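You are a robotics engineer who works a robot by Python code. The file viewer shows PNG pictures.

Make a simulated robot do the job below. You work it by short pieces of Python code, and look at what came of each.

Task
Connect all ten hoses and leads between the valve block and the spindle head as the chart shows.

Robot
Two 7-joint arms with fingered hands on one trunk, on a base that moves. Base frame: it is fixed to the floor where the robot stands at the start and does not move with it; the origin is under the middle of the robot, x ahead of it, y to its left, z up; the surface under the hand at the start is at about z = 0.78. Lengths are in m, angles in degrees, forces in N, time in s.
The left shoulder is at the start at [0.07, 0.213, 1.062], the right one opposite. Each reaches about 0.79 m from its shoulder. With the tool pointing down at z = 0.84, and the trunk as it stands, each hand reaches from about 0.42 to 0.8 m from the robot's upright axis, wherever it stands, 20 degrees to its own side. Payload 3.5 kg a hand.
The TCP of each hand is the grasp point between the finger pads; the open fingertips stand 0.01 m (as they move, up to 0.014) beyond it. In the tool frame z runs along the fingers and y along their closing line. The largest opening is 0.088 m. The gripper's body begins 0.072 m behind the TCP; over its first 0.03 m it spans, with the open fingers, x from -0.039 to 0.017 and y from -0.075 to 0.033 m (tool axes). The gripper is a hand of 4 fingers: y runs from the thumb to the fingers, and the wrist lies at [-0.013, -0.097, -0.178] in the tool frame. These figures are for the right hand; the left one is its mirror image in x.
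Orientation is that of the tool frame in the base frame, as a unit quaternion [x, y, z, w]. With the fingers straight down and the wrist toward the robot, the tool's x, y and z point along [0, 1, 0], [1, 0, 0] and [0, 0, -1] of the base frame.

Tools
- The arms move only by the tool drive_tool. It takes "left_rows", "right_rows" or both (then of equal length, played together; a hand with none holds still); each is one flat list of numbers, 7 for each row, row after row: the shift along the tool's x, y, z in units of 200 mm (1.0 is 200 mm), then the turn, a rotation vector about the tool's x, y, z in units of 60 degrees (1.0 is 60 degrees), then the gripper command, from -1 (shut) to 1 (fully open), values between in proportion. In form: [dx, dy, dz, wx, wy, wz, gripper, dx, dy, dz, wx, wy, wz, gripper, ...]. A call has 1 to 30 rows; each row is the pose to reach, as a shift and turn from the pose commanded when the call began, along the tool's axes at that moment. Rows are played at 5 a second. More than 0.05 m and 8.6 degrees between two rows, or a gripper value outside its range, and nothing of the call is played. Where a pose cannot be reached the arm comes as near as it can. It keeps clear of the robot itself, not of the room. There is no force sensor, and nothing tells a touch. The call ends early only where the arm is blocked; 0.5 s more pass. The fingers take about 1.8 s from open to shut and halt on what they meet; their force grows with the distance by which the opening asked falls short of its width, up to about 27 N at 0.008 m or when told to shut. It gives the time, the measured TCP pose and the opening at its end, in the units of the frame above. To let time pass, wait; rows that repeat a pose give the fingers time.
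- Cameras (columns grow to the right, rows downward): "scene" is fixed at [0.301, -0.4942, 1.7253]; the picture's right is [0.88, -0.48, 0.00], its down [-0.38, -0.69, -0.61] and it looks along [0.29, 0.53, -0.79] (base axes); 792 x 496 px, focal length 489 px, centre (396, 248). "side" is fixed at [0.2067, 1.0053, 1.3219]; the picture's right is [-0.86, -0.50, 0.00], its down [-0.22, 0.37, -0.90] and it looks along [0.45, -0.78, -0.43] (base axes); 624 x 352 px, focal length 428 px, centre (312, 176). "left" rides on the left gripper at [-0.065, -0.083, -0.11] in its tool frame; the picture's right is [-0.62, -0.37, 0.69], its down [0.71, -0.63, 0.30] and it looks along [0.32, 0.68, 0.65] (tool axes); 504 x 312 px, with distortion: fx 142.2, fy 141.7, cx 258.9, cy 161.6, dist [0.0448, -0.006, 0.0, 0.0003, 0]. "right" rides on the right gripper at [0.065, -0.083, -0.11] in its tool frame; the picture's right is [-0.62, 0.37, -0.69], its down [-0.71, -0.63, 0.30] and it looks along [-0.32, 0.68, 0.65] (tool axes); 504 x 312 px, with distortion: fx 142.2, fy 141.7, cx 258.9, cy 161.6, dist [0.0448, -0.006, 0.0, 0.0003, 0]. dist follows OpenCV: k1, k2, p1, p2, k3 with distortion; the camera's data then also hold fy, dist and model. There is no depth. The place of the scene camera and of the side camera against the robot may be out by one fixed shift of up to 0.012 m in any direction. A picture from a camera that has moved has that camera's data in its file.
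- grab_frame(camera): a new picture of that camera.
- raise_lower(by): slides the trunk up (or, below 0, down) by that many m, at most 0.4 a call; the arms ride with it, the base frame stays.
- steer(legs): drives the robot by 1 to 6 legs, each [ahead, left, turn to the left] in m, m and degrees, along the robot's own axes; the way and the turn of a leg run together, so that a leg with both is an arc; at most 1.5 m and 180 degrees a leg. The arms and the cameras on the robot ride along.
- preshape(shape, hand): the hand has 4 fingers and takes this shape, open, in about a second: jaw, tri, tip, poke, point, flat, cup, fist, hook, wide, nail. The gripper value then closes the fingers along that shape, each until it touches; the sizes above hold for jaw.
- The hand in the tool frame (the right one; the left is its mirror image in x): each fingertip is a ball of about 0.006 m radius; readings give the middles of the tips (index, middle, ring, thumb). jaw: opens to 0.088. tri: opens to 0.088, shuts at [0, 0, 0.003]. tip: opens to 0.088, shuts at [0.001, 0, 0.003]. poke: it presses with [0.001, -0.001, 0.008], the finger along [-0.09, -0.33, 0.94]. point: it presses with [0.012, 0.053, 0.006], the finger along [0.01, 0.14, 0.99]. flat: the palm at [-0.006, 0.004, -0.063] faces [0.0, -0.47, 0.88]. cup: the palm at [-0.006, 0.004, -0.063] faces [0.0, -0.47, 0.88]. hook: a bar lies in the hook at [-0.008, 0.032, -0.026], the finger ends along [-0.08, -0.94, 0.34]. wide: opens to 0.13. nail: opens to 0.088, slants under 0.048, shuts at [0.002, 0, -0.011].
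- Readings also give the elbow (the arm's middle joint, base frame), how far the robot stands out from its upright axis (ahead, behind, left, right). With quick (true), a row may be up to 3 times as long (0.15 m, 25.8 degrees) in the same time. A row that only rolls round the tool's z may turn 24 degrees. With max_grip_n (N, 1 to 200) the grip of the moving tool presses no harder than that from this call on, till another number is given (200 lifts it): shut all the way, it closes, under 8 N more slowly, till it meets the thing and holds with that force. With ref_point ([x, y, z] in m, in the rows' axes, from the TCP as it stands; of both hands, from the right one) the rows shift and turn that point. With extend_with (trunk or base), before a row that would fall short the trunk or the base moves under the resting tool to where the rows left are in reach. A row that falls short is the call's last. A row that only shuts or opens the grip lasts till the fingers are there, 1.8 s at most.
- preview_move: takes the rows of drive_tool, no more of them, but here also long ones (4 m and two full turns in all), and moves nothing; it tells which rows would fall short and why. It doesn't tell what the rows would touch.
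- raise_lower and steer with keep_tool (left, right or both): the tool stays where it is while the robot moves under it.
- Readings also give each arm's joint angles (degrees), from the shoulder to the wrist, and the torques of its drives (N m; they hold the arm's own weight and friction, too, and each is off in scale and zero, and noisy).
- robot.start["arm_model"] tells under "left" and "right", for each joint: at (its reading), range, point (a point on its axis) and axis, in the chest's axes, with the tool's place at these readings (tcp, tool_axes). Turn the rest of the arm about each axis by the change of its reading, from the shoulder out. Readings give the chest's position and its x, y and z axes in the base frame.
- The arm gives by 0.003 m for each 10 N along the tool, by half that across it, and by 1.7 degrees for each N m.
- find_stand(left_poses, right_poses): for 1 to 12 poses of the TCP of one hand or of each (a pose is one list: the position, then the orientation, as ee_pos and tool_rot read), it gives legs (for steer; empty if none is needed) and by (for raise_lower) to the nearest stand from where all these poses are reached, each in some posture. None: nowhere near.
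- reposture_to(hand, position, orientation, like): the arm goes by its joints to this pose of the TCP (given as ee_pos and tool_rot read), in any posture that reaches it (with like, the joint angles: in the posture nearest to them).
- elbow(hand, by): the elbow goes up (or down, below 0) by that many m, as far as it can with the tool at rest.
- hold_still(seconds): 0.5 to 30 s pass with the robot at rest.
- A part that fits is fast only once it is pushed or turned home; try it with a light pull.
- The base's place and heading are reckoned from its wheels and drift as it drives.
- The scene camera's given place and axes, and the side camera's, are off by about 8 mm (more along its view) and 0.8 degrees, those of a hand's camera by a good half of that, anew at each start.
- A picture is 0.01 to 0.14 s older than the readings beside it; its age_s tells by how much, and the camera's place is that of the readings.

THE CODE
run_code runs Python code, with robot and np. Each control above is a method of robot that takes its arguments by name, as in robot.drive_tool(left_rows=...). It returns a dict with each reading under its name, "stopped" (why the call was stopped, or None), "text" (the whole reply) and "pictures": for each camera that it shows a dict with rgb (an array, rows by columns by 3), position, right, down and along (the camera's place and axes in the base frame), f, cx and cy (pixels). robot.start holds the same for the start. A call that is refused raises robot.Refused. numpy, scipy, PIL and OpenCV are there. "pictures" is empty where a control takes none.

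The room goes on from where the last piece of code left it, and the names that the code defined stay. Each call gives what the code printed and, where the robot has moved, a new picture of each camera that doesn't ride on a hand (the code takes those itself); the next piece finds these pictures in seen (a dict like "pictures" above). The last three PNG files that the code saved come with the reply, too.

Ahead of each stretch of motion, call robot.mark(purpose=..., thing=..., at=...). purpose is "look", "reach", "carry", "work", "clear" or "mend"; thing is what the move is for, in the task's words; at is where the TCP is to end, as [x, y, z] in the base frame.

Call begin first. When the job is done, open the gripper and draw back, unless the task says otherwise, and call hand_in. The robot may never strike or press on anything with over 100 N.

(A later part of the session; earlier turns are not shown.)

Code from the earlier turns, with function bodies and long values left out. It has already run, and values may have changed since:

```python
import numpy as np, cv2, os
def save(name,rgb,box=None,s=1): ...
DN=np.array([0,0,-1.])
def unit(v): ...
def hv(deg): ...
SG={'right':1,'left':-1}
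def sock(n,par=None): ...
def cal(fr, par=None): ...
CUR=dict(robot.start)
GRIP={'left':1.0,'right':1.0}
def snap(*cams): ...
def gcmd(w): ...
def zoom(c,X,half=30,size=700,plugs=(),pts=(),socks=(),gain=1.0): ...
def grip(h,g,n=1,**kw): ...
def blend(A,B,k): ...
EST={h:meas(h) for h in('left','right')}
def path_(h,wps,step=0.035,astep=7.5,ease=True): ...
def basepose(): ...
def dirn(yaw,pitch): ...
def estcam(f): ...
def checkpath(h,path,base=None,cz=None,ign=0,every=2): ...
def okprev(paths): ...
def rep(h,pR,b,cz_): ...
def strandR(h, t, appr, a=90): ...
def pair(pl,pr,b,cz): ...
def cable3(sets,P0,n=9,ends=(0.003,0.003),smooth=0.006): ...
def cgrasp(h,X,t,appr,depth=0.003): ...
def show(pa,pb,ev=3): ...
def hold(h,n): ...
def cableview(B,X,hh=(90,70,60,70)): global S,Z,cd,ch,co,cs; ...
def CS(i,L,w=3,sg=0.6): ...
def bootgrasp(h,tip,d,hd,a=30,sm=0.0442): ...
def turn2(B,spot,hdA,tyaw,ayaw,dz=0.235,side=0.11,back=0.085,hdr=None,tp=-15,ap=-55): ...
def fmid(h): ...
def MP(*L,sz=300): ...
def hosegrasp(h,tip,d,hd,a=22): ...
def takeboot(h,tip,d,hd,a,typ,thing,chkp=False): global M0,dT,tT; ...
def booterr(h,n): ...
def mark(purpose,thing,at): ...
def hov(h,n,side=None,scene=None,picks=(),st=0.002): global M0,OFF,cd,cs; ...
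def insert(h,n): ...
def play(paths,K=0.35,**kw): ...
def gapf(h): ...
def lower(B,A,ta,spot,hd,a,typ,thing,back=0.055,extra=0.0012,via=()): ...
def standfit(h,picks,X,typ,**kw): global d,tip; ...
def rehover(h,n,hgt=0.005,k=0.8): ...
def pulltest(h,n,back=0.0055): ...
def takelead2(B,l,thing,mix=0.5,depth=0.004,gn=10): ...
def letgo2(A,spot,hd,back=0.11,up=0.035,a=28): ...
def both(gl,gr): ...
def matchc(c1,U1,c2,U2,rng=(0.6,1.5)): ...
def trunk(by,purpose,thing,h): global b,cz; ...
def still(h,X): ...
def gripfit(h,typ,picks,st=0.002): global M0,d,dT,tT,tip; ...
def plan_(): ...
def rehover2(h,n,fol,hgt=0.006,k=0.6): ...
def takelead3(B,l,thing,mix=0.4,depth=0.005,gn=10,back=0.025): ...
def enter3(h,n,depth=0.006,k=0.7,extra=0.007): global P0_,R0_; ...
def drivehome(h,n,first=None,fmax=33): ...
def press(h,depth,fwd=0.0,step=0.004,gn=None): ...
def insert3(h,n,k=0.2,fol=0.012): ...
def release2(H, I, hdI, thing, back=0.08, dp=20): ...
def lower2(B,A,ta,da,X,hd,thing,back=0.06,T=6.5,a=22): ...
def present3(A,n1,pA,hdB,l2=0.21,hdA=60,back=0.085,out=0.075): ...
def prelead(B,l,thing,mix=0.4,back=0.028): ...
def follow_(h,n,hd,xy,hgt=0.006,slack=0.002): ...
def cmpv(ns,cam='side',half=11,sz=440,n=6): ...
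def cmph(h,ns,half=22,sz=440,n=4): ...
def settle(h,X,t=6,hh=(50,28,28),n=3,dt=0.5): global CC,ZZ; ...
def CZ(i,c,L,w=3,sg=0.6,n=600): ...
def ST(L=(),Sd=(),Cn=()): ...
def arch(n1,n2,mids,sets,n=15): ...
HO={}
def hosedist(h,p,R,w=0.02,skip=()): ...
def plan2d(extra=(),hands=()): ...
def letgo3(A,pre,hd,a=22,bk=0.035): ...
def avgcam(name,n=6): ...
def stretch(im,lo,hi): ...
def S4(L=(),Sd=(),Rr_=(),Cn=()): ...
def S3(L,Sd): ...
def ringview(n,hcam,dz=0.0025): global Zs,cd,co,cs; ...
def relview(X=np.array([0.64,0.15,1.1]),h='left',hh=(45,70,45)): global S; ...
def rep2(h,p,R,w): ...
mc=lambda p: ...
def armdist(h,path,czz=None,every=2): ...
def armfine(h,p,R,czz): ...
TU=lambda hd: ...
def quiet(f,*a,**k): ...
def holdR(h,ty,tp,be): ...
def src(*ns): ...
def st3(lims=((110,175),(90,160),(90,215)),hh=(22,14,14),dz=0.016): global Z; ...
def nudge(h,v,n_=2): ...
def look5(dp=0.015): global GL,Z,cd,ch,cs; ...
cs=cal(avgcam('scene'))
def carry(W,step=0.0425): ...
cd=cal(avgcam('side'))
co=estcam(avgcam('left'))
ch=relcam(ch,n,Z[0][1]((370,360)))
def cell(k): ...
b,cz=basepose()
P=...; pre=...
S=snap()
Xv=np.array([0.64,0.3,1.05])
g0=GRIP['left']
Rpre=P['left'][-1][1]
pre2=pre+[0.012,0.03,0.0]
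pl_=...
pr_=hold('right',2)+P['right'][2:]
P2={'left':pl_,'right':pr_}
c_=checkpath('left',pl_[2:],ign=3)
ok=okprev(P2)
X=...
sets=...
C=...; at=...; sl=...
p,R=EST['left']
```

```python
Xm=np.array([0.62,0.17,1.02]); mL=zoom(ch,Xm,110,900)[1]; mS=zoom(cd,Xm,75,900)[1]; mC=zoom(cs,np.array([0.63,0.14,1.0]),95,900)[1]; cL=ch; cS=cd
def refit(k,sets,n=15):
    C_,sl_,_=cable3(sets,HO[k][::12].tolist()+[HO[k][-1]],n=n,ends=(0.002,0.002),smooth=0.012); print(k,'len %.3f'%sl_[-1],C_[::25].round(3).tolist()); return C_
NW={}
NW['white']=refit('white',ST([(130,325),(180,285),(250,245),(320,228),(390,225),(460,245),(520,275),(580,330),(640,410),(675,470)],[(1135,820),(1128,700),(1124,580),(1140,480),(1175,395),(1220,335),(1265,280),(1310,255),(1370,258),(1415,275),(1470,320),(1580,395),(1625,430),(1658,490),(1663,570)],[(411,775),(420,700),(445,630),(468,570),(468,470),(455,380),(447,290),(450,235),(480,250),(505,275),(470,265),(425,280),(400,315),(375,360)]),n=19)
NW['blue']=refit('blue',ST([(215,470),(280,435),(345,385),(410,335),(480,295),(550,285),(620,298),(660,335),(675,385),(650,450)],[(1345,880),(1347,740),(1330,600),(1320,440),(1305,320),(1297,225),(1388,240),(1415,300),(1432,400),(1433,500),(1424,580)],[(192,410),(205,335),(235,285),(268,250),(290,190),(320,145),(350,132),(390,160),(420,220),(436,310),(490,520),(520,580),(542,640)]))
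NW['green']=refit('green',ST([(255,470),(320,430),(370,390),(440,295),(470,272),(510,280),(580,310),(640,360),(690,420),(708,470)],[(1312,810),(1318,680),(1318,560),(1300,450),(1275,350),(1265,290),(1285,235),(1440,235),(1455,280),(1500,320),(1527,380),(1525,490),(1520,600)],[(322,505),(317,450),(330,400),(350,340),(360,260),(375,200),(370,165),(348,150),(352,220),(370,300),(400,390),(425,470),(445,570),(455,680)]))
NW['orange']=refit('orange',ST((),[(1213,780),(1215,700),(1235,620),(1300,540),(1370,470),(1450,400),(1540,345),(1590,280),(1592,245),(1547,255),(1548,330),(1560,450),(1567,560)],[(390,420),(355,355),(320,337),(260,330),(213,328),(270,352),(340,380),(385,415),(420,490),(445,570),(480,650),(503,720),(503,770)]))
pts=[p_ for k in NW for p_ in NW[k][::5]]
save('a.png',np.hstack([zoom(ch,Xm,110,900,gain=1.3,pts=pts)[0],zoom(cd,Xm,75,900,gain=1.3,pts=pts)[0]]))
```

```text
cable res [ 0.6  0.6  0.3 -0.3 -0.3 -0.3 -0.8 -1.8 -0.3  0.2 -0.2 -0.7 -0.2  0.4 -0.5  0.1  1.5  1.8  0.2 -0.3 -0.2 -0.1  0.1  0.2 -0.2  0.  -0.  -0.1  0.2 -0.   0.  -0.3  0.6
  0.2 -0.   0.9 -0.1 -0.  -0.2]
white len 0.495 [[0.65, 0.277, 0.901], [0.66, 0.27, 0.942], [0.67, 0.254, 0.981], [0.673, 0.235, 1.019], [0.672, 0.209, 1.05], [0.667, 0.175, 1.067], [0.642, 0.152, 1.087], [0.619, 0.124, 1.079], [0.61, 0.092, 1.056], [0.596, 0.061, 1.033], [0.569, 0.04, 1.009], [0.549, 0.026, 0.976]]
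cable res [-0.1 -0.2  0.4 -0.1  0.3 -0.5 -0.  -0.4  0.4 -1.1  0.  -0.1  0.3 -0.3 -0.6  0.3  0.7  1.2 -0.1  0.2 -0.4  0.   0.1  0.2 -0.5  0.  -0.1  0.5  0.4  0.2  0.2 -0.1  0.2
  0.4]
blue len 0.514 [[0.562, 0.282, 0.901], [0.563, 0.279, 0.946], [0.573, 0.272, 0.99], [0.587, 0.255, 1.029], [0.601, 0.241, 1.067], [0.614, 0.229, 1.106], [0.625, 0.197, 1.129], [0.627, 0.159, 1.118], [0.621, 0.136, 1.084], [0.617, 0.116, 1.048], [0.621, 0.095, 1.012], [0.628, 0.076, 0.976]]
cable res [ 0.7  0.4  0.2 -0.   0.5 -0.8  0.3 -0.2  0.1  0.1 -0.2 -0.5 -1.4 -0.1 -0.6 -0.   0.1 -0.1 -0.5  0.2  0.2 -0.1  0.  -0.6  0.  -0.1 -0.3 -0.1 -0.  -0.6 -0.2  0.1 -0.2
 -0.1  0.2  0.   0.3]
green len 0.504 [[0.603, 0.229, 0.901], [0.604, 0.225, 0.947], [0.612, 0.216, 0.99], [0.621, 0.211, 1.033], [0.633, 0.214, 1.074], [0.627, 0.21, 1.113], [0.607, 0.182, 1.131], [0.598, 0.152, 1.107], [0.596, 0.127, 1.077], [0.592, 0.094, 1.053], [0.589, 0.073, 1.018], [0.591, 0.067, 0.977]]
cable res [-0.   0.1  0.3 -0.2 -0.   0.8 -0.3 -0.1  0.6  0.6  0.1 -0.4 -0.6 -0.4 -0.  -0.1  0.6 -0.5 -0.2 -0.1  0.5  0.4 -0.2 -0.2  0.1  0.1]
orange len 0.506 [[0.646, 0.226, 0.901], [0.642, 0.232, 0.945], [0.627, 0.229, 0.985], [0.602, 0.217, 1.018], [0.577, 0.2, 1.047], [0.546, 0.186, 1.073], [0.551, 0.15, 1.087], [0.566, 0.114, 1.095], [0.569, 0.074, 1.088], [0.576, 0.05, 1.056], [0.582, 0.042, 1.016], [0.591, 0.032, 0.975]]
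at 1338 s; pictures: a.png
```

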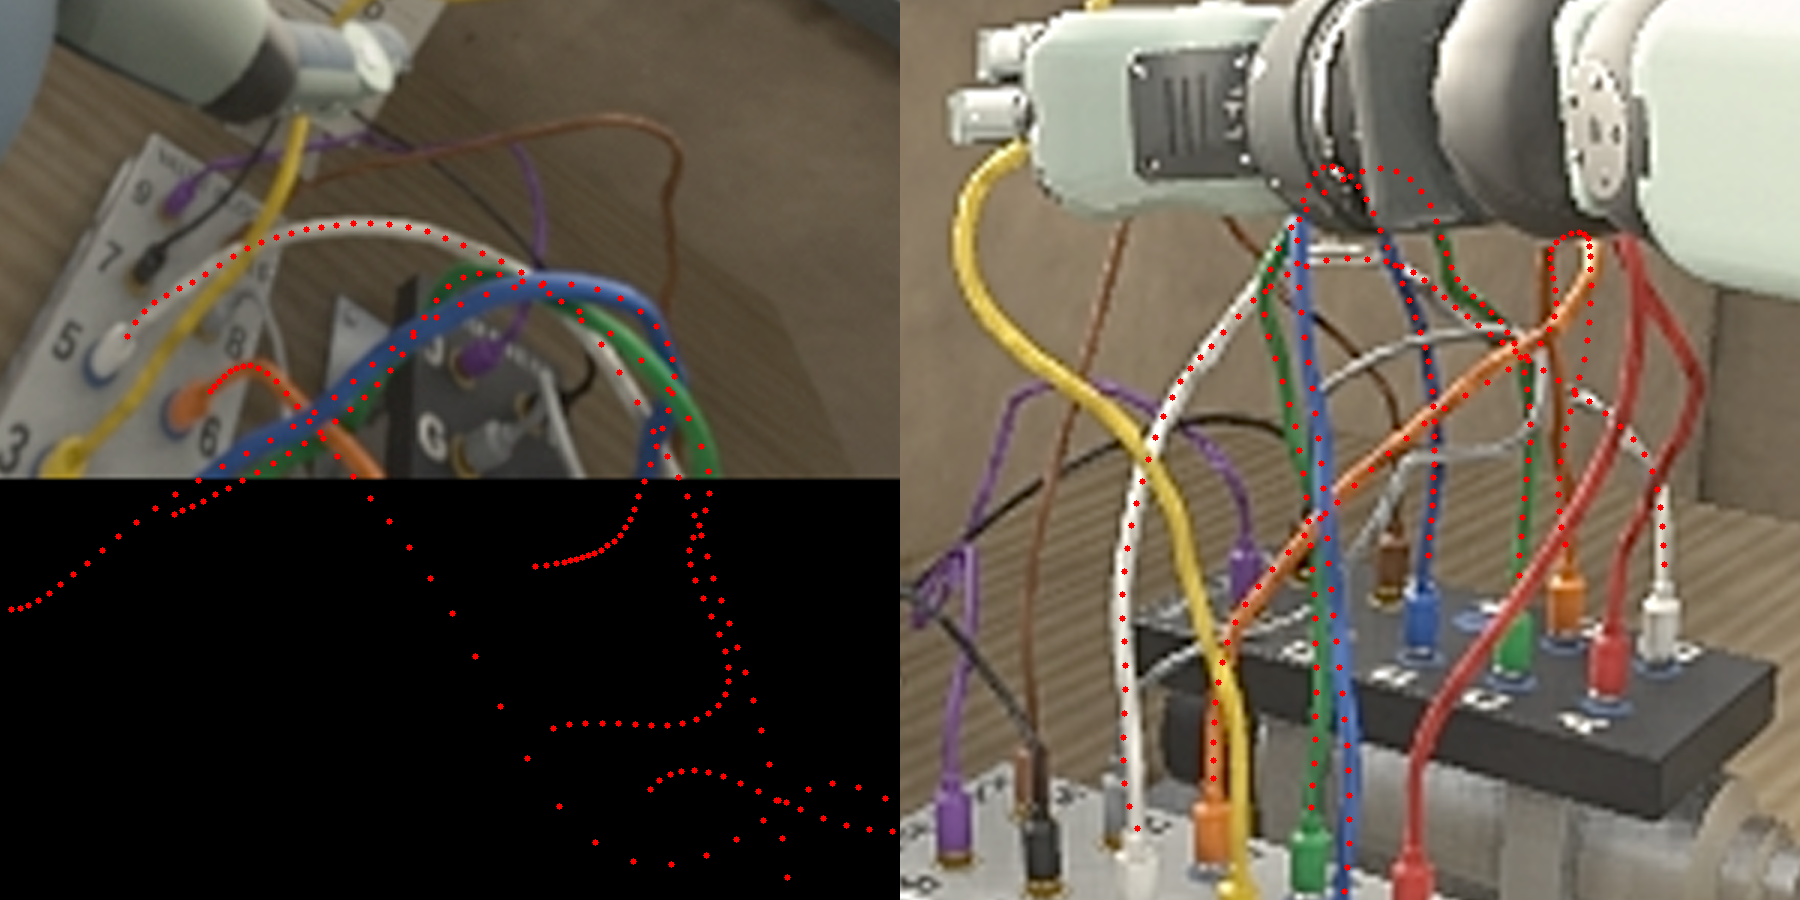

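```python
HO.update(NW); Cy=C.copy(); bo3=sock('3')+[0,0,0.038]
for a_ in (22,):
  for hd_ in (60,70,80,90,100,110,120,130):
    pR=bootgrasp('right',sock('F')-[0,0,0.019],DN,hd_,a_,0.0492); pR2=bootgrasp('right',np.array([0.632,-0.005,0.935]),DN,hd_,a_,0.0492)
    print(a_,hd_,rep('right',pR,b,cz),rep2('right',*pR,0.004)[:2],hosedist('right',*pR,w=0.004)[:2],hosedist('right',*pR2,w=0.02)[:2])
pF=bootgrasp('right',sock('F')+[0,0,0.005],DN,105,22,0.0492)
for tyaw,ayaw in ((-110,-38),(-120,-45),(-100,-30)):
  for pHw in ([0.675,0.10,1.12],[0.672,0.095,1.09],[0.665,0.085,1.10],[0.68,0.09,1.085]):
    RH=strandR('left',dirn(tyaw,-15),dirn(ayaw,-62)); p_=np.array(pHw)
    print(tyaw,pHw,'d3 %.3f dF %.3f'%(np.linalg.norm(p_-bo3),np.linalg.norm(p_-sock('F')-[0,0,0.058])),hosedist('left',p_,RH,0.005)[:3],pair((p_,RH),pF,b,cz)[0])
plan2d(extra=[Cy],hands=[('left',np.array([0.675,0.10,1.12]),strandR('left',dirn(-110,-15),dirn(-38,-62))),('right',*pF)])
```

```text
22 60 m29 -0.008 th2/D [(0.009, 'th1', 'D'), (0.011, 'idx1', 'H')] [(-0.005, 'orange', 'th2'), (0.008, 'brown', 'idx1')] [(0.018, 'orange', 'cam'), (0.026, 'brown', 'idx')]
22 70 m34 -0.008 th2/D [(0.008, 'th1', 'D'), (0.008, 'idx1', 'H')] [(0.0, 'orange', 'cam'), (0.004, 'brown', 'idx2')] [(0.023, 'brown', 'idx1'), (0.027, 'orange', 'cam')]
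22 80 m36 -0.004 idx2/H [(0.007, 'idx1', 'H'), (0.009, 'th1', 'D')] [(-0.0, 'brown', 'idx2'), (0.007, 'orange', 'th2')] [(0.018, 'brown', 'idx1'), (0.033, 'orange', 'th1')]
22 90 m37 -0.007 idx2/H [(0.008, 'idx1', 'H'), (0.01, 'th1', 'D')] [(-0.001, 'brown', 'idx2'), (0.01, 'orange', 'th1')] [(0.015, 'brown', 'idx1'), (0.036, 'orange', 'th')]
22 100 m38 -0.003 idx2/H [(0.011, 'idx1', 'H'), (0.013, 'th1', 'D')] [(0.003, 'brown', 'idx2'), (0.013, 'orange', 'th1')] [(0.014, 'brown', 'idx1'), (0.039, 'orange', 'th')]
22 110 m38 0.004 idx2/H [(0.013, 'ringA', 'H'), (0.014, 'idx1', 'H')] [(0.008, 'brown', 'ringA'), (0.017, 'orange', 'th1')] [(0.014, 'brown', 'idx1'), (0.041, 'orange', 'th')]
22 120 m38 0.002 ringA/H [(0.007, 'ringA', 'H'), (0.019, 'mid', 'H')] [(0.001, 'brown', 'ringA'), (0.021, 'orange', 'th1')] [(0.017, 'brown', 'idx1'), (0.044, 'orange', 'th')]
22 130 m37 -0.005 ringA/H [(0.003, 'ringA', 'H'), (0.018, 'mid', 'H')] [(-0.006, 'brown', 'ringA'), (0.024, 'blue', 'idx1')] [(0.02, 'brown', 'ringA'), (0.045, 'orange', 'idx')]
-110 [0.675, 0.1, 1.12] d3 0.293 dF 0.190 [(0.033, 'blue', 'th2'), (0.038, 'white', 'th1'), (0.045, 'green', 'th2')] L m29 e0.000 R m39 e0.000 gap 0.050 cam/cam
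-110 [0.672, 0.095, 1.09] d3 0.274 dF 0.162 [(0.018, 'white', 'th2'), (0.022, 'blue', 'th2'), (0.032, 'green', 'th2')] L m30 e0.000 R m39 e0.000 gap 0.028 cam/cam
-110 [0.665, 0.085, 1.1] d3 0.286 dF 0.164 [(0.028, 'white', 'th1'), (0.035, 'blue', 'th2'), (0.036, 'orange', 'th3')] L m29 e0.000 R m39 e0.000 gap 0.030 cam/cam
-110 [0.68, 0.09, 1.085] d3 0.276 dF 0.158 [(0.02, 'white', 'th2'), (0.026, 'blue', 'th2'), (0.031, 'green', 'flange')] L m32 e0.000 R m39 e0.000 gap 0.019 cam/cam
-120 [0.675, 0.1, 1.12] d3 0.293 dF 0.190 [(0.027, 'blue', 'th2'), (0.037, 'white', 'th1'), (0.038, 'green', 'th3')] L m27 e0.000 R m39 e0.000 gap 0.071 cam/cam
-120 [0.672, 0.095, 1.09] d3 0.274 dF 0.162 [(0.014, 'white', 'th2'), (0.015, 'blue', 'th2'), (0.024, 'green', 'flange')] L m28 e0.000 R m39 e0.000 gap 0.052 cam/cam
-120 [0.665, 0.085, 1.1] d3 0.286 dF 0.164 [(0.026, 'white', 'th2'), (0.028, 'blue', 'th2'), (0.036, 'green', 'th3')] L m27 e0.000 R m39 e0.000 gap 0.051 cam/cam
-120 [0.68, 0.09, 1.085] d3 0.276 dF 0.158 [(0.017, 'white', 'th2'), (0.018, 'green', 'flange'), (0.02, 'blue', 'th3')] L m30 e0.000 R m39 e0.000 gap 0.044 cam/cam
-100 [0.675, 0.1, 1.12] d3 0.293 dF 0.190 [(0.038, 'blue', 'th1'), (0.041, 'white', 'th1'), (0.046, 'brown', 'idx')] L m24 e0.000 R m39 e0.000 gap 0.035 cam/cam
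-100 [0.672, 0.095, 1.09] d3 0.274 dF 0.162 [(0.022, 'white', 'th2'), (0.029, 'blue', 'th2'), (0.034, 'orange', 'th3')] L m22 e0.000 R m39 e0.000 gap 0.008 cam/cam
-100 [0.665, 0.085, 1.1] d3 0.286 dF 0.164 [(0.03, 'white', 'th1'), (0.036, 'orange', 'th3'), (0.04, 'blue', 'th1')] L m20 e0.000 R m39 e0.000 gap 0.014 cam/cam
-100 [0.68, 0.09, 1.085] d3 0.276 dF 0.158 [(0.023, 'white', 'th2'), (0.029, 'brown', 'idx1'), (0.033, 'blue', 'th2')] L m23 e0.000 R m39 e0.000 gap -0.001 cam/cam
at 1338 s; pictures: a.png
```

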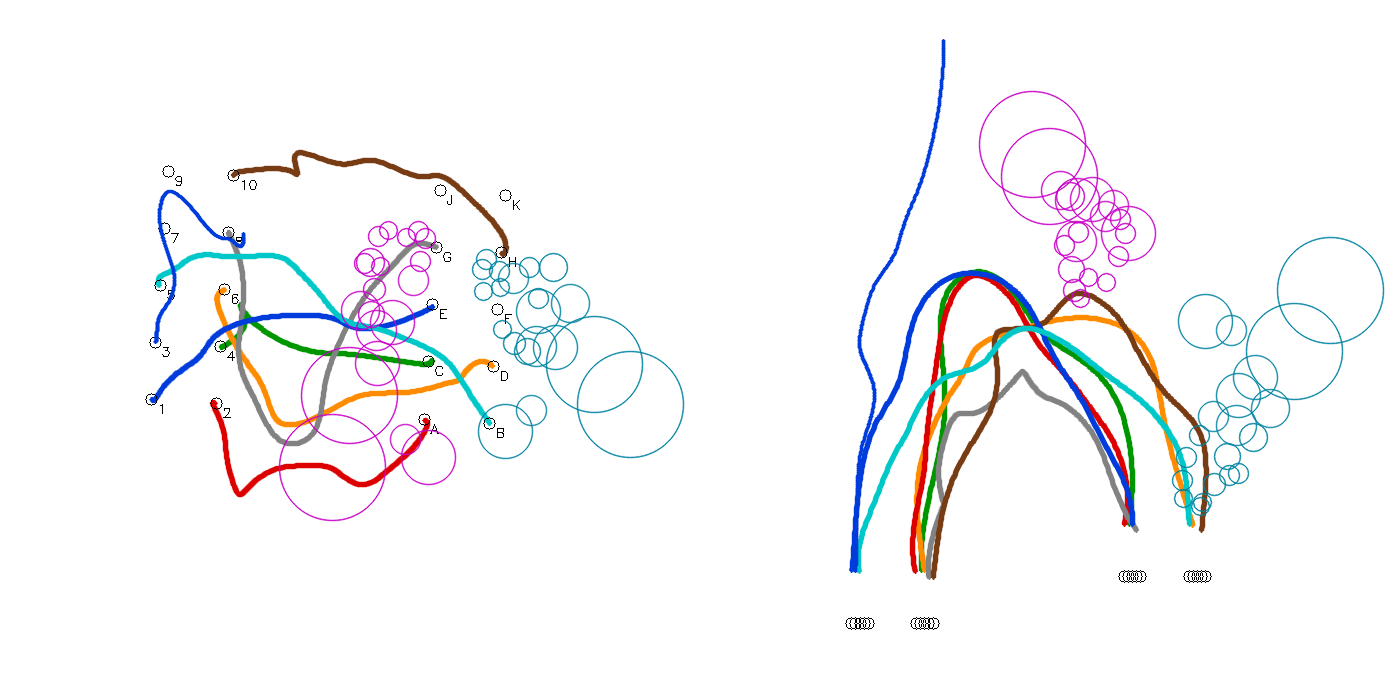

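```python
C,sl,at=Cy,sl,at
X_=at(-0.15)[0]; t_=unit(at(-0.138)[0]-at(-0.162)[0]); p,R=EST['left']
for mix in (0.3,0.5,0.7):
    t2=unit((1-mix)*t_+mix*SG['left']*R[:,0]); pgr,Rg=cgrasp('left',X_,t2,R[:,2],0.005); print(mix,pgr.round(3),Rg[:,2].round(2),pair((pgr,Rg),EST['right'],b,cz)[0],hosedist('left',pgr,Rg,0.04)[:2])
prelead('left',-0.15,'yellow hose',mix=0.45)
```

```text
0.3 [0.698 0.24  1.167] [ 0.56 -0.82 -0.1 ] L m31 e0.000 R m31 e0.000 gap 0.130 cam/flange [(0.043, 'blue', 'th2'), (0.049, 'green', 'th2')]
0.5 [0.698 0.241 1.167] [ 0.57 -0.81 -0.13] L m28 e0.000 R m31 e0.000 gap 0.119 cam/flange [(0.045, 'blue', 'th2'), (0.051, 'green', 'th2')]
0.7 [0.698 0.241 1.167] [ 0.58 -0.8  -0.16] L m25 e0.000 R m31 e0.000 gap 0.110 cam/flange [(0.047, 'blue', 'th2'), (0.053, 'green', 'th1')]
L m28 e0.000 R m31 e0.000 gap 0.121 cam/flange
left at [0.6813 0.2646 1.1705] err mm [-1.   1.3 -0.4] deg [-0.1  0.6 -0. ] open 0.0411 q [115  59  27 118 -49  30 -25] t 1340.3
at 1340 s; pictures: scene, side, a.png
```

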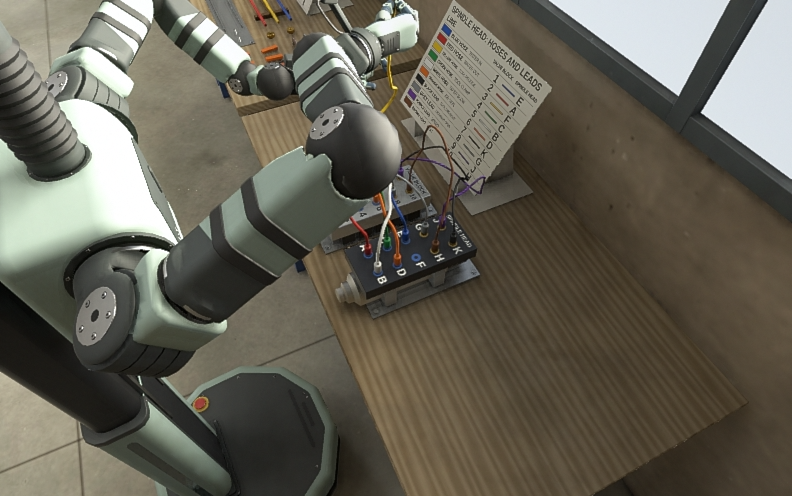

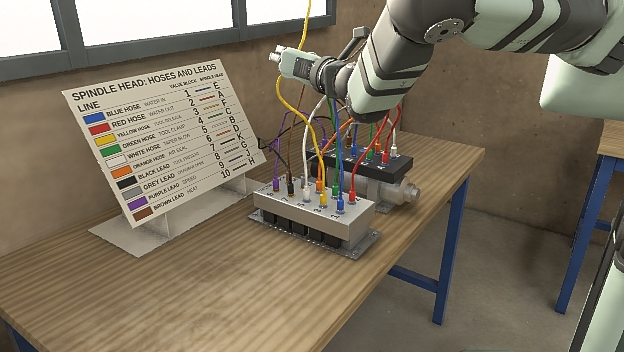

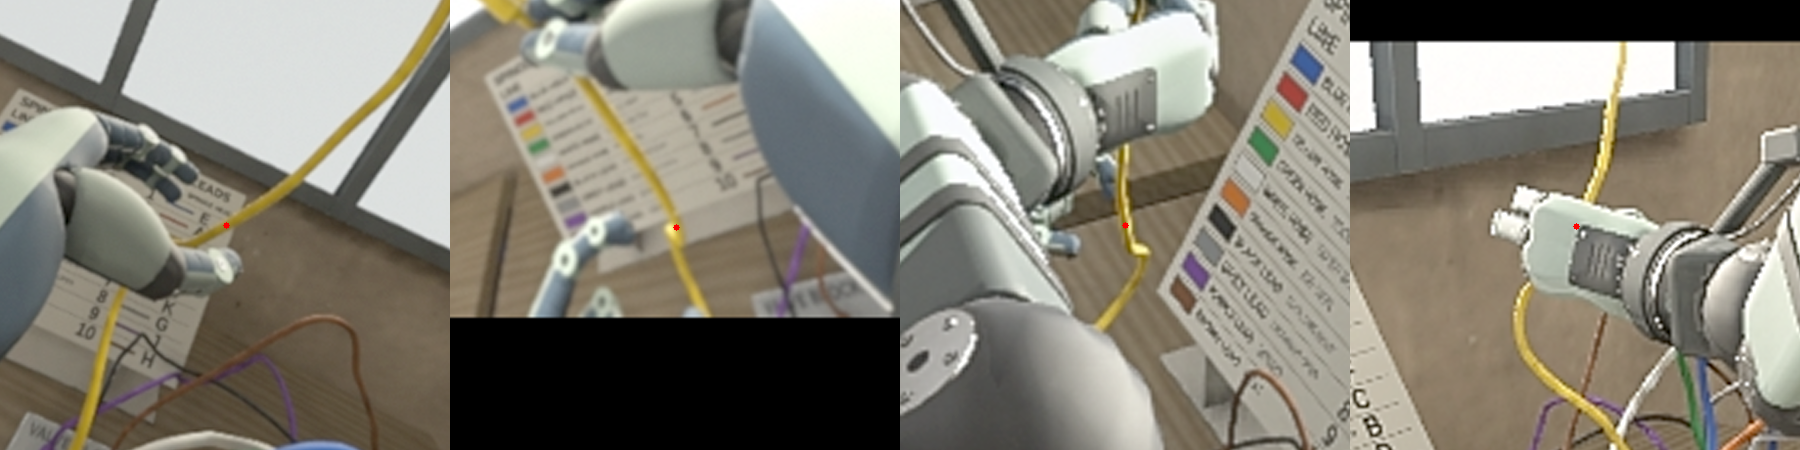

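```python
sets2=sets+[CS(0,[(440,15),(420,52),(390,90),(350,125),(315,160),(280,190),(245,213),(215,235),(190,245),(115,305),(100,360),(88,420)],w=0),
CS(1,[(588,88),(615,122),(645,165),(667,200),(675,235),(684,270),(698,305)],w=0,sg=1.0),
CS(2,[(1124,155),(1122,185),(1126,215),(1133,245),(1141,268),(1125,298),(1105,325)],w=0),
CS(3,[(1621,50),(1616,95),(1609,140),(1600,175),(1592,198),(1524,295),(1519,325),(1530,360),(1565,393),(1605,420)],w=0)]
C,sl,at=cable3(sets2,Cy[::12].tolist()+[Cy[-1]],n=19,ends=(0.002,0.005),smooth=0.008); p,R=EST['left']; print(sl[-1])
for l in (-0.135,-0.15,-0.165): X_,t_,e_=at(l); print(l,X_.round(4),t_.round(2),'tool',(R.T@(X_-p)*1000).round(1),(R.T@t_).round(2),'sd',(R.T@e_*1000).round(1))
X_=at(-0.15)[0]
if np.linalg.norm((R.T@(X_-p))-[0,0,0.026])<0.008: takelead3('left',-0.15,'yellow hose',mix=0.7)
```

```text
cable res [ 0.5  0.9  1.   0.2  1.5  0.4 -0.2 -0.6 -0.9 -0.5 -0.6  0.3 -0.  -0.   0.2  0.   0.3 -0.7 -1.1 -0.5 -0.7 -1.   0.3  0.6  0.5  0.3 -0.1 -1.8 -2.5 -2.6 -0.4 -0.7  0.3
 -0.2  1.5  0.8 -0.3 -0.7 -0.9 -1.4  1.1 -0.   0.9  0.7 -0.1  0.   0.8  0.3  0.4  0.4  0.4  0.3  0.1 -0.6  0.8  0.9 -0.7 -0.8 -1.4 -0.1  0.5 -0.2 -1.1  0.8 -0.  -1.4
 -0.5 -1.2  2.3  0.9 -0.1 -1.2 -1.2]
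0.47195683817546763
-0.135 [0.6931 0.2373 1.1785] [-0.32 -0.29  0.9 ] tool [-12.3  -3.   26.9] [-0.98 -0.2  -0.06] sd [ 0.1 -0.2 -0.9]
-0.15 [0.6982 0.2413 1.1646] [-0.34 -0.26  0.9 ] tool [ 2.7 -0.1 28.3] [-0.97 -0.2  -0.09] sd [ 0.1 -0.2 -1. ]
-0.165 [0.7036 0.2461 1.1515] [-0.38 -0.4   0.83] tool [17.1  3.7 29.1] [-0.95 -0.33  0.  ] sd [ 0.1 -0.3 -1.1]
L m31 e0.000 R m31 e0.000 gap 0.129 cam/flange
left at [0.6984 0.2391 1.1656] err mm [-0.9 -0.6  1.2] deg [0.  0.3 0.1] open 0.029 q [108  52  30 113 -57  32 -28] t 1341.5
left open 0.0001 tips [[-0.0089, 0.0027, 0.0031], [0.0, -0.0103, 0.0039]] t 1343.2
13.3 [[-0.0089, 0.0027, 0.0031], [0.0072, 0.0032, 0.005], [0.0205, -0.0061, -0.0463], [0.0, -0.0103, 0.0039]]
at 1344 s; pictures: scene, side, a.png
```

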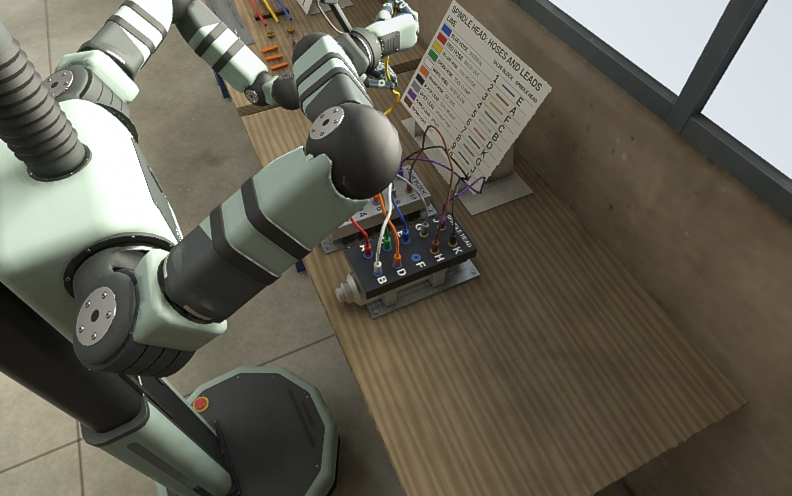

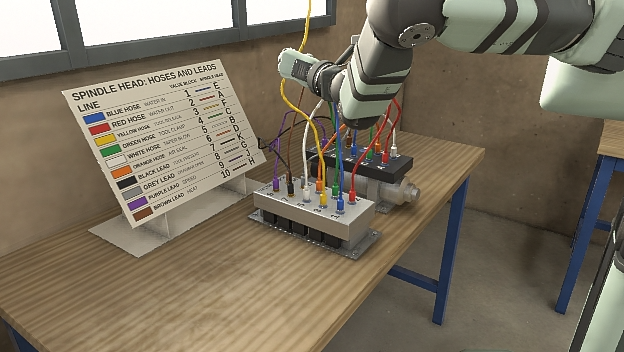

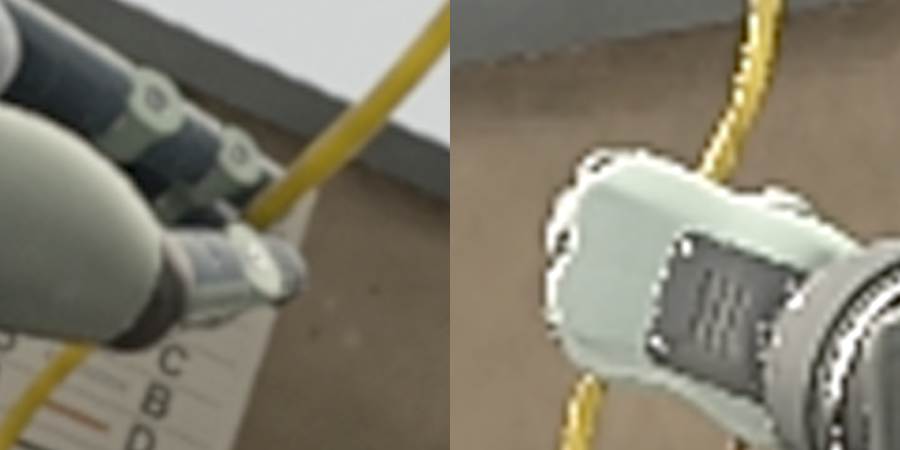

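```python
tyaw=-118; pHw=np.array([0.684,0.10,1.12]); spot=pHw+0.05*hv(tyaw)-[0,0,0.25]
P,pH=turn2('left',spot,100,tyaw,-44,dz=0.25,side=0.12,hdr=72,tp=-15,ap=-62)
print(pH,[round(float(np.linalg.norm(x[0]-bo3)),3) for x in P['left']])
print([hosedist('left',*x[:2],0.005)[0] for x in P['left'][::2]]); print([hosedist('right',*x[:2],0.005)[0] for x in P['right'][::2]]); print(armdist('left',P['left']),armdist('right',P['right']))
print(checkpath('left',P['left']),checkpath('right',P['right']),okprev(P))
plan2d(extra=[Cy,[x[0] for x in P['left']],[x[0] for x in P['right']]],hands=[('left',*P['left'][-1][:2]),('right',*P['right'][-1][:2])])
```

```text
0 [0.699 0.236 1.164] [0.69  0.198 1.327] d 0.168 L m31 e0.000 R m32 e0.000 gap 0.128 cam/flange
3 [0.696 0.215 1.157] [0.684 0.152 1.301] d 0.157 L m29 e0.000 R m33 e0.000 gap 0.126 idx1/mid
6 [0.694 0.19  1.149] [0.679 0.107 1.267] d 0.145 L m27 e0.000 R m26 e0.000 gap 0.111 idx2/th
9 [0.691 0.166 1.141] [0.674 0.066 1.228] d 0.133 L m26 e0.000 R m23 e0.000 gap 0.096 idx2/th
12 [0.688 0.141 1.133] [0.67  0.031 1.184] d 0.123 L m26 e0.000 R m24 e0.000 gap 0.088 idx2/th
15 [0.686 0.116 1.125] [0.667 0.    1.137] d 0.118 L m28 e0.000 R m29 e0.000 gap 0.086 idx1/idx
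18 [0.684 0.1   1.12 ] [ 0.665 -0.019  1.1  ] d 0.122 L m30 e0.000 R m34 e0.000 gap 0.089 idx1/idx
[0.684 0.1   1.12 ] [0.284, 0.283, 0.282, 0.281, 0.281, 0.28, 0.28, 0.28, 0.28, 0.281, 0.282, 0.283, 0.285, 0.286, 0.288, 0.291, 0.293, 0.294, 0.295]
[(0.045, 'blue', 'th2'), (0.036, 'blue', 'th2'), (0.027, 'blue', 'th2'), (0.019, 'blue', 'th2'), (0.013, 'blue', 'th2'), (0.011, 'blue', 'th2'), (0.012, 'blue', 'th2'), (0.017, 'blue', 'th2'), (0.025, 'blue', 'th2'), (0.03, 'blue', 'th2')]
[(0.161, 'green', 'flange'), (0.157, 'green', 'flange'), (0.15, 'blue', 'ringB'), (0.136, 'orange', 'flange'), (0.124, 'brown', 'ringA'), (0.11, 'brown', 'mid'), (0.098, 'brown', 'mid'), (0.092, 'brown', 'mid'), (0.091, 'brown', 'mid'), (0.078, 'brown', 'mid')]
[(0.01, 'blue', 'th2', 10), (0.018, 'green', 'th3', 10), (0.033, 'white', 'th1', 14)] [(0.078, 'brown', 'mid', 18), (0.092, 'orange', 'th1', 18), (0.104, 'white', 'th1', 18)]
left rows 19 min margin 27 ikerr 0.000 closest 0.141 ('th', 'G', 18)
right rows 19 min margin 23 ikerr 0.000 closest 0.118 ('ringB', 'H', 18)
0.14118369832056657 0.11765732730270173 True
at 1344 s; pictures: scene, side, a.png
```

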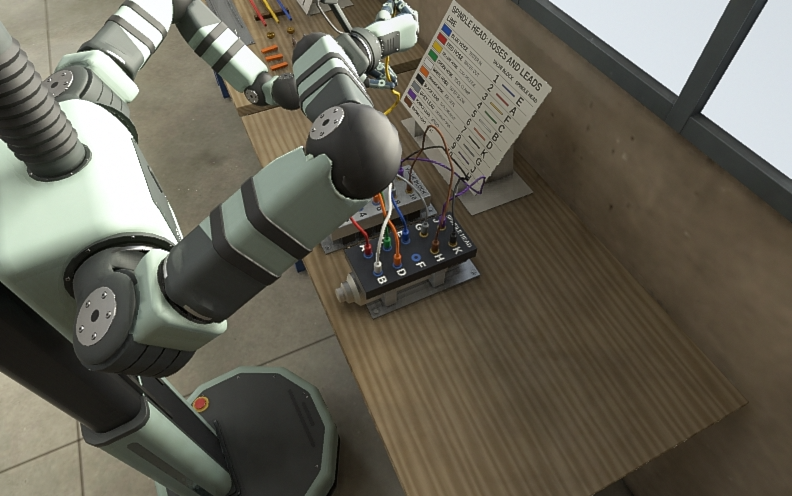

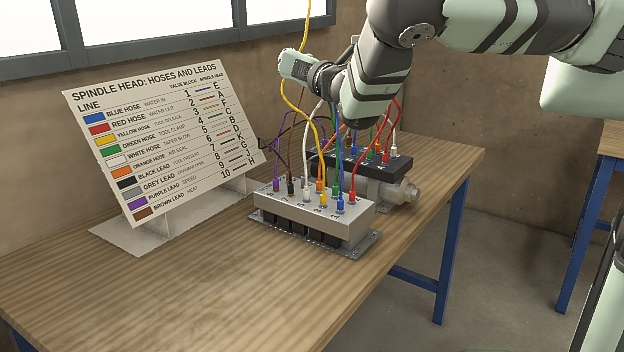

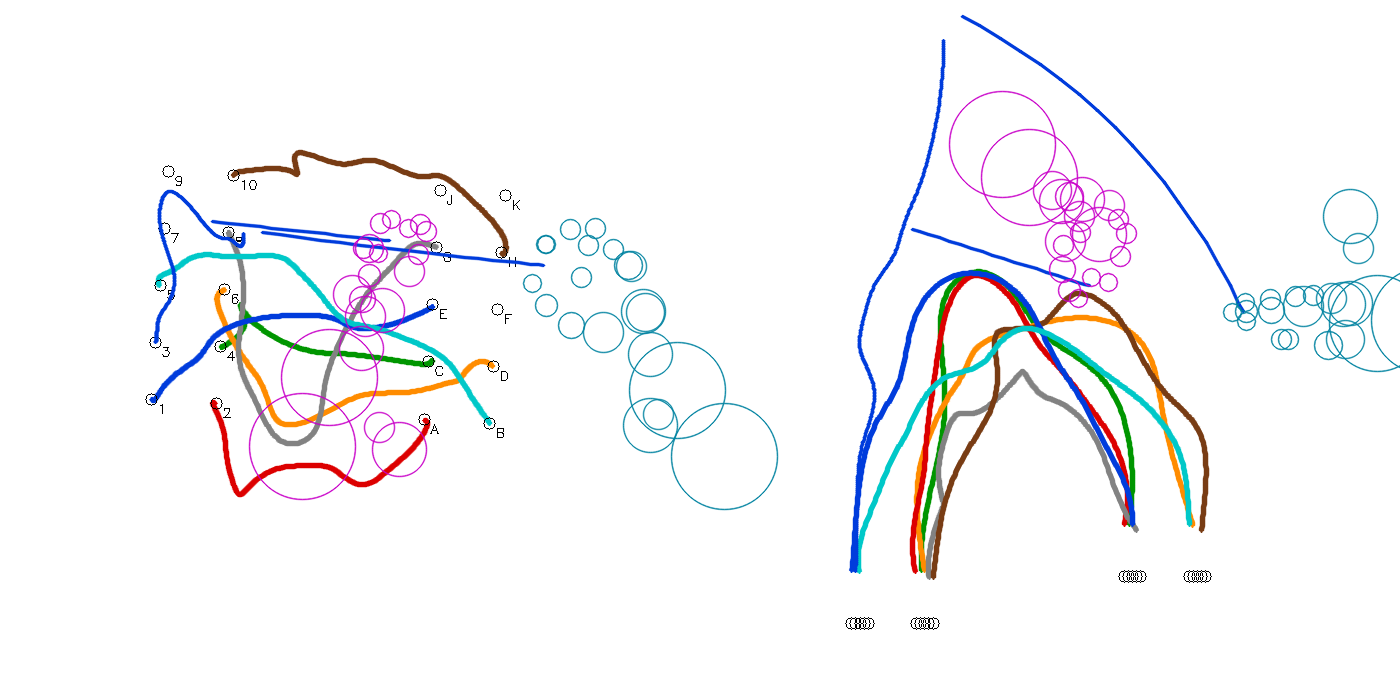

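```python
N=len(P['left']); P3={k:[(x[0]+np.array([0.004,0,0.011])*np.sin(np.pi*(i+1)/N),x[1],x[2]) for i,x in enumerate(P[k])] for k in P}
print(max(np.linalg.norm(x[0]-bo3) for x in P3['left']),armdist('left',P3['left']))
R0_=dict(CUR)
if okprev(P3):
    mark('carry','yellow hose',pH); play(P3); print(gapf('left'),gapf('right'))
    S=snap(); X=np.array([0.65,0.12,1.05]); save('a.png',np.hstack([zoom(cal(S['side']),X,90,600,gain=1.3)[0],zoom(cal(S['scene']),X,100,600,gain=1.3)[0],zoom(estcam(S['left']),X,130,600,gain=1.3)[0]]))
    X=EST['right'][0]; save('b.png',np.hstack([zoom(estcam(S['right']),X,70,600,gain=1.3)[0],zoom(cal(S['scene']),X,30,600,gain=1.3)[0],zoom(cal(S['side']),X,25,600,gain=1.3)[0]]))
```

```text
0.2959050674567604 [(0.02, 'blue', 'th2', 10), (0.029, 'green', 'th3', 10), (0.036, 'brown', 'mid', 18)]
left at [0.6846 0.1007 1.1177] err mm [ 0.6  0.7 -2.3] deg [-0.1 -0.3  0. ] open 0.0001 q [136   8  31 115  11  41 -36] t 1349.1
right at [ 0.6657 -0.0186  1.0997] err mm [ 0.5 -0.1 -0.3] deg [ 0.3  0.  -0.1] open 0.0 q [103  37  22 109 -62  26  -7] t 1349.1
9.4 8.1
at 1349 s; pictures: scene, side, a.png, b.png
```

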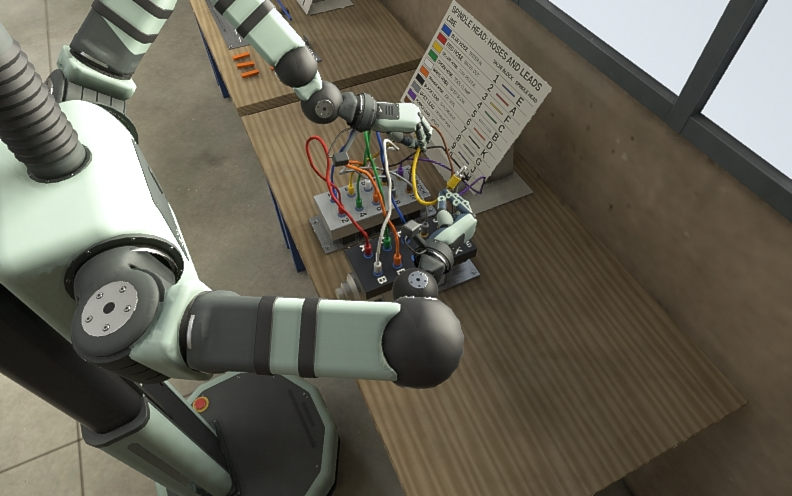

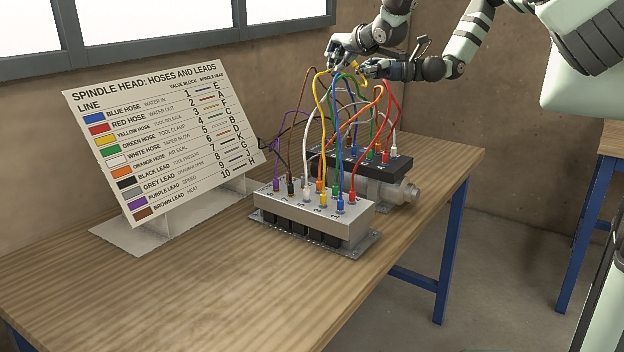

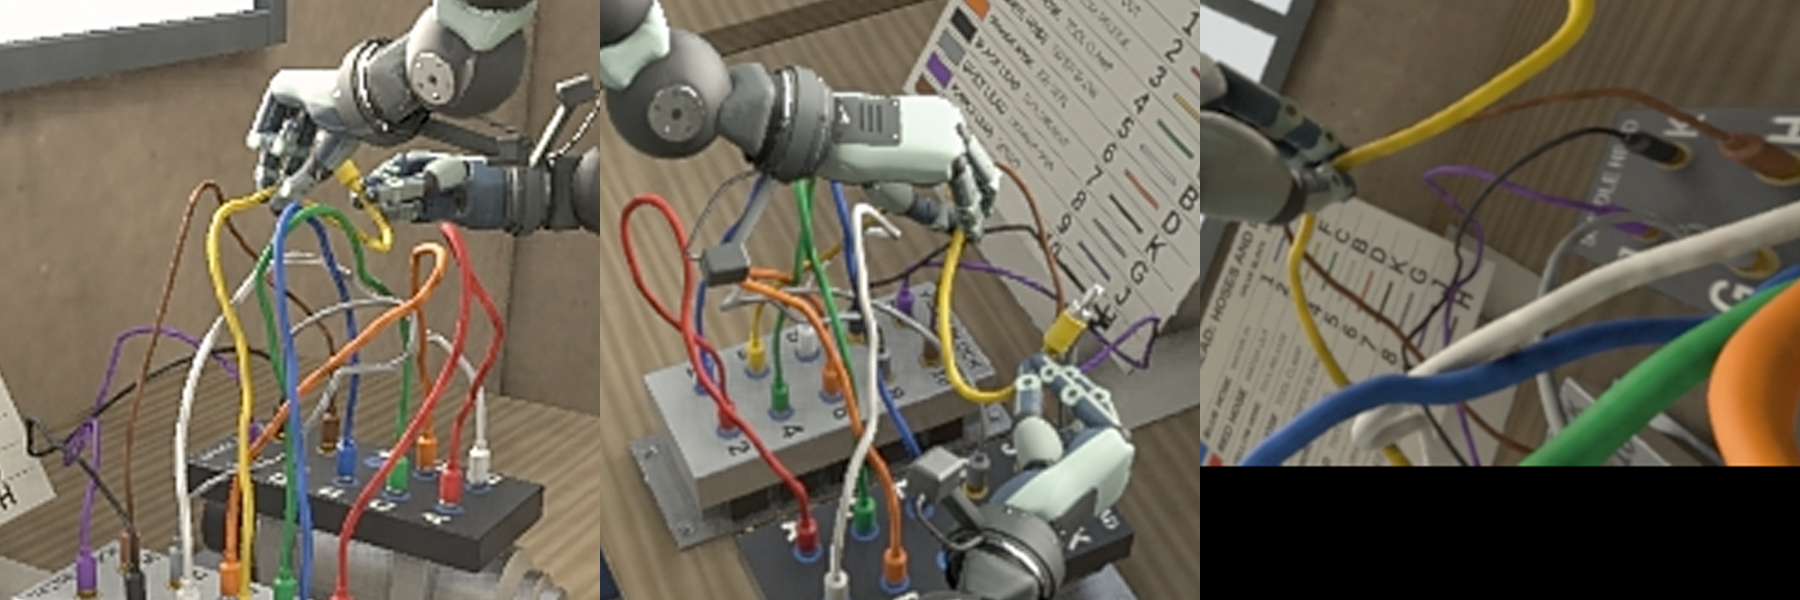

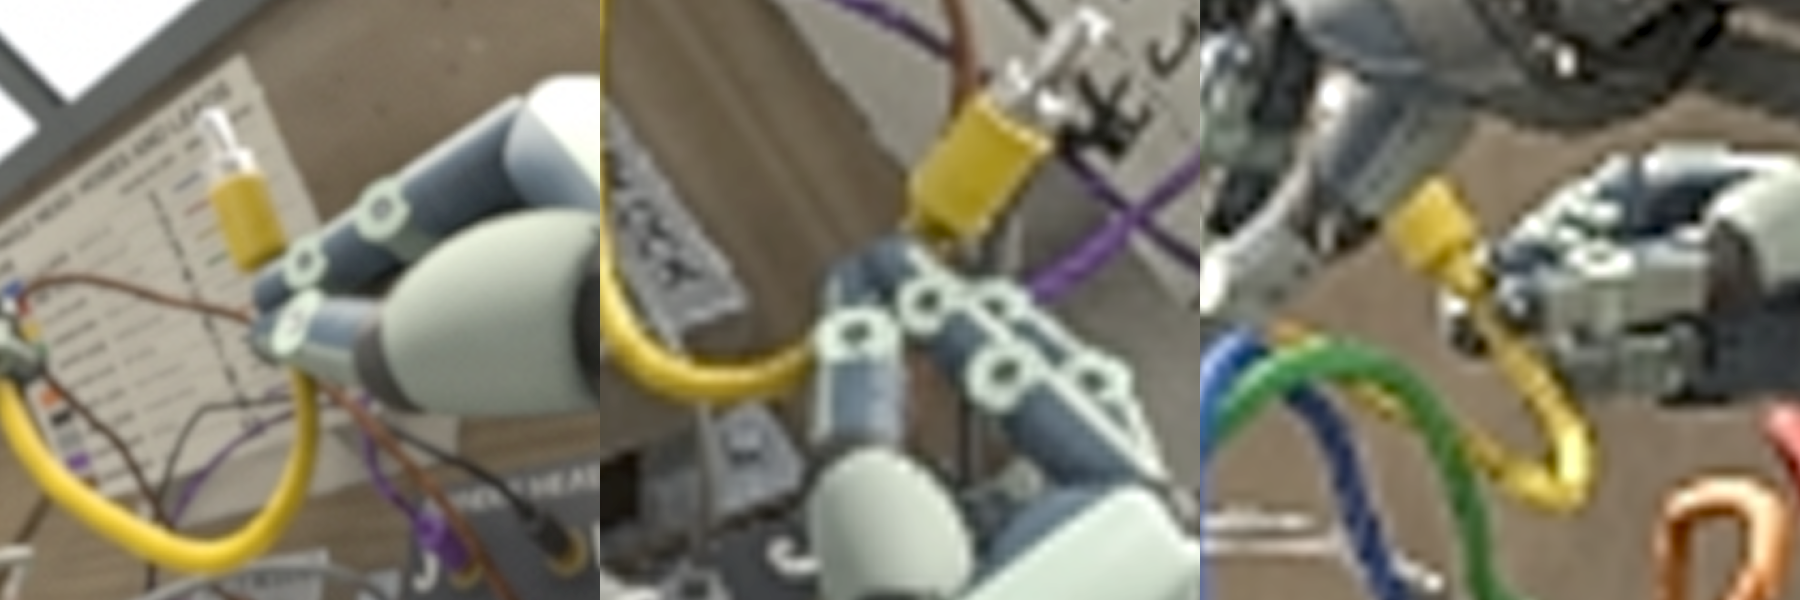

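```python
print(CUR['left_fingertips'],CUR['right_fingertips']); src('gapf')
p,R=EST['left']; Ft=p+np.array(CUR['left_fingertips'])@R.T; X=p+0.003*R[:,2]
cams=[estcam(avgcam('left')),estcam(avgcam('right')),cal(avgcam('scene')),cal(avgcam('side'))]
save('a.png',np.vstack([np.hstack([zoom(c,X,k,450,gain=1.5,pts=pts_)[0] for c,k in zip(cams,(32,28,18,16))]) for pts_ in ((),Ft[[0,1,3]])]))
```

```text
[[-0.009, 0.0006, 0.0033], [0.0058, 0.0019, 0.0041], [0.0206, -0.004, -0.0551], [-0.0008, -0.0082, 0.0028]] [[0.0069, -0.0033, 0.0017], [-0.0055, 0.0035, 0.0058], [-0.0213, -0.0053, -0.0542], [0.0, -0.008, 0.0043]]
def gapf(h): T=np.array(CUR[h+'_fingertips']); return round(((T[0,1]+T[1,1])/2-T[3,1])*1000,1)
at 1349 s; pictures: a.png
```

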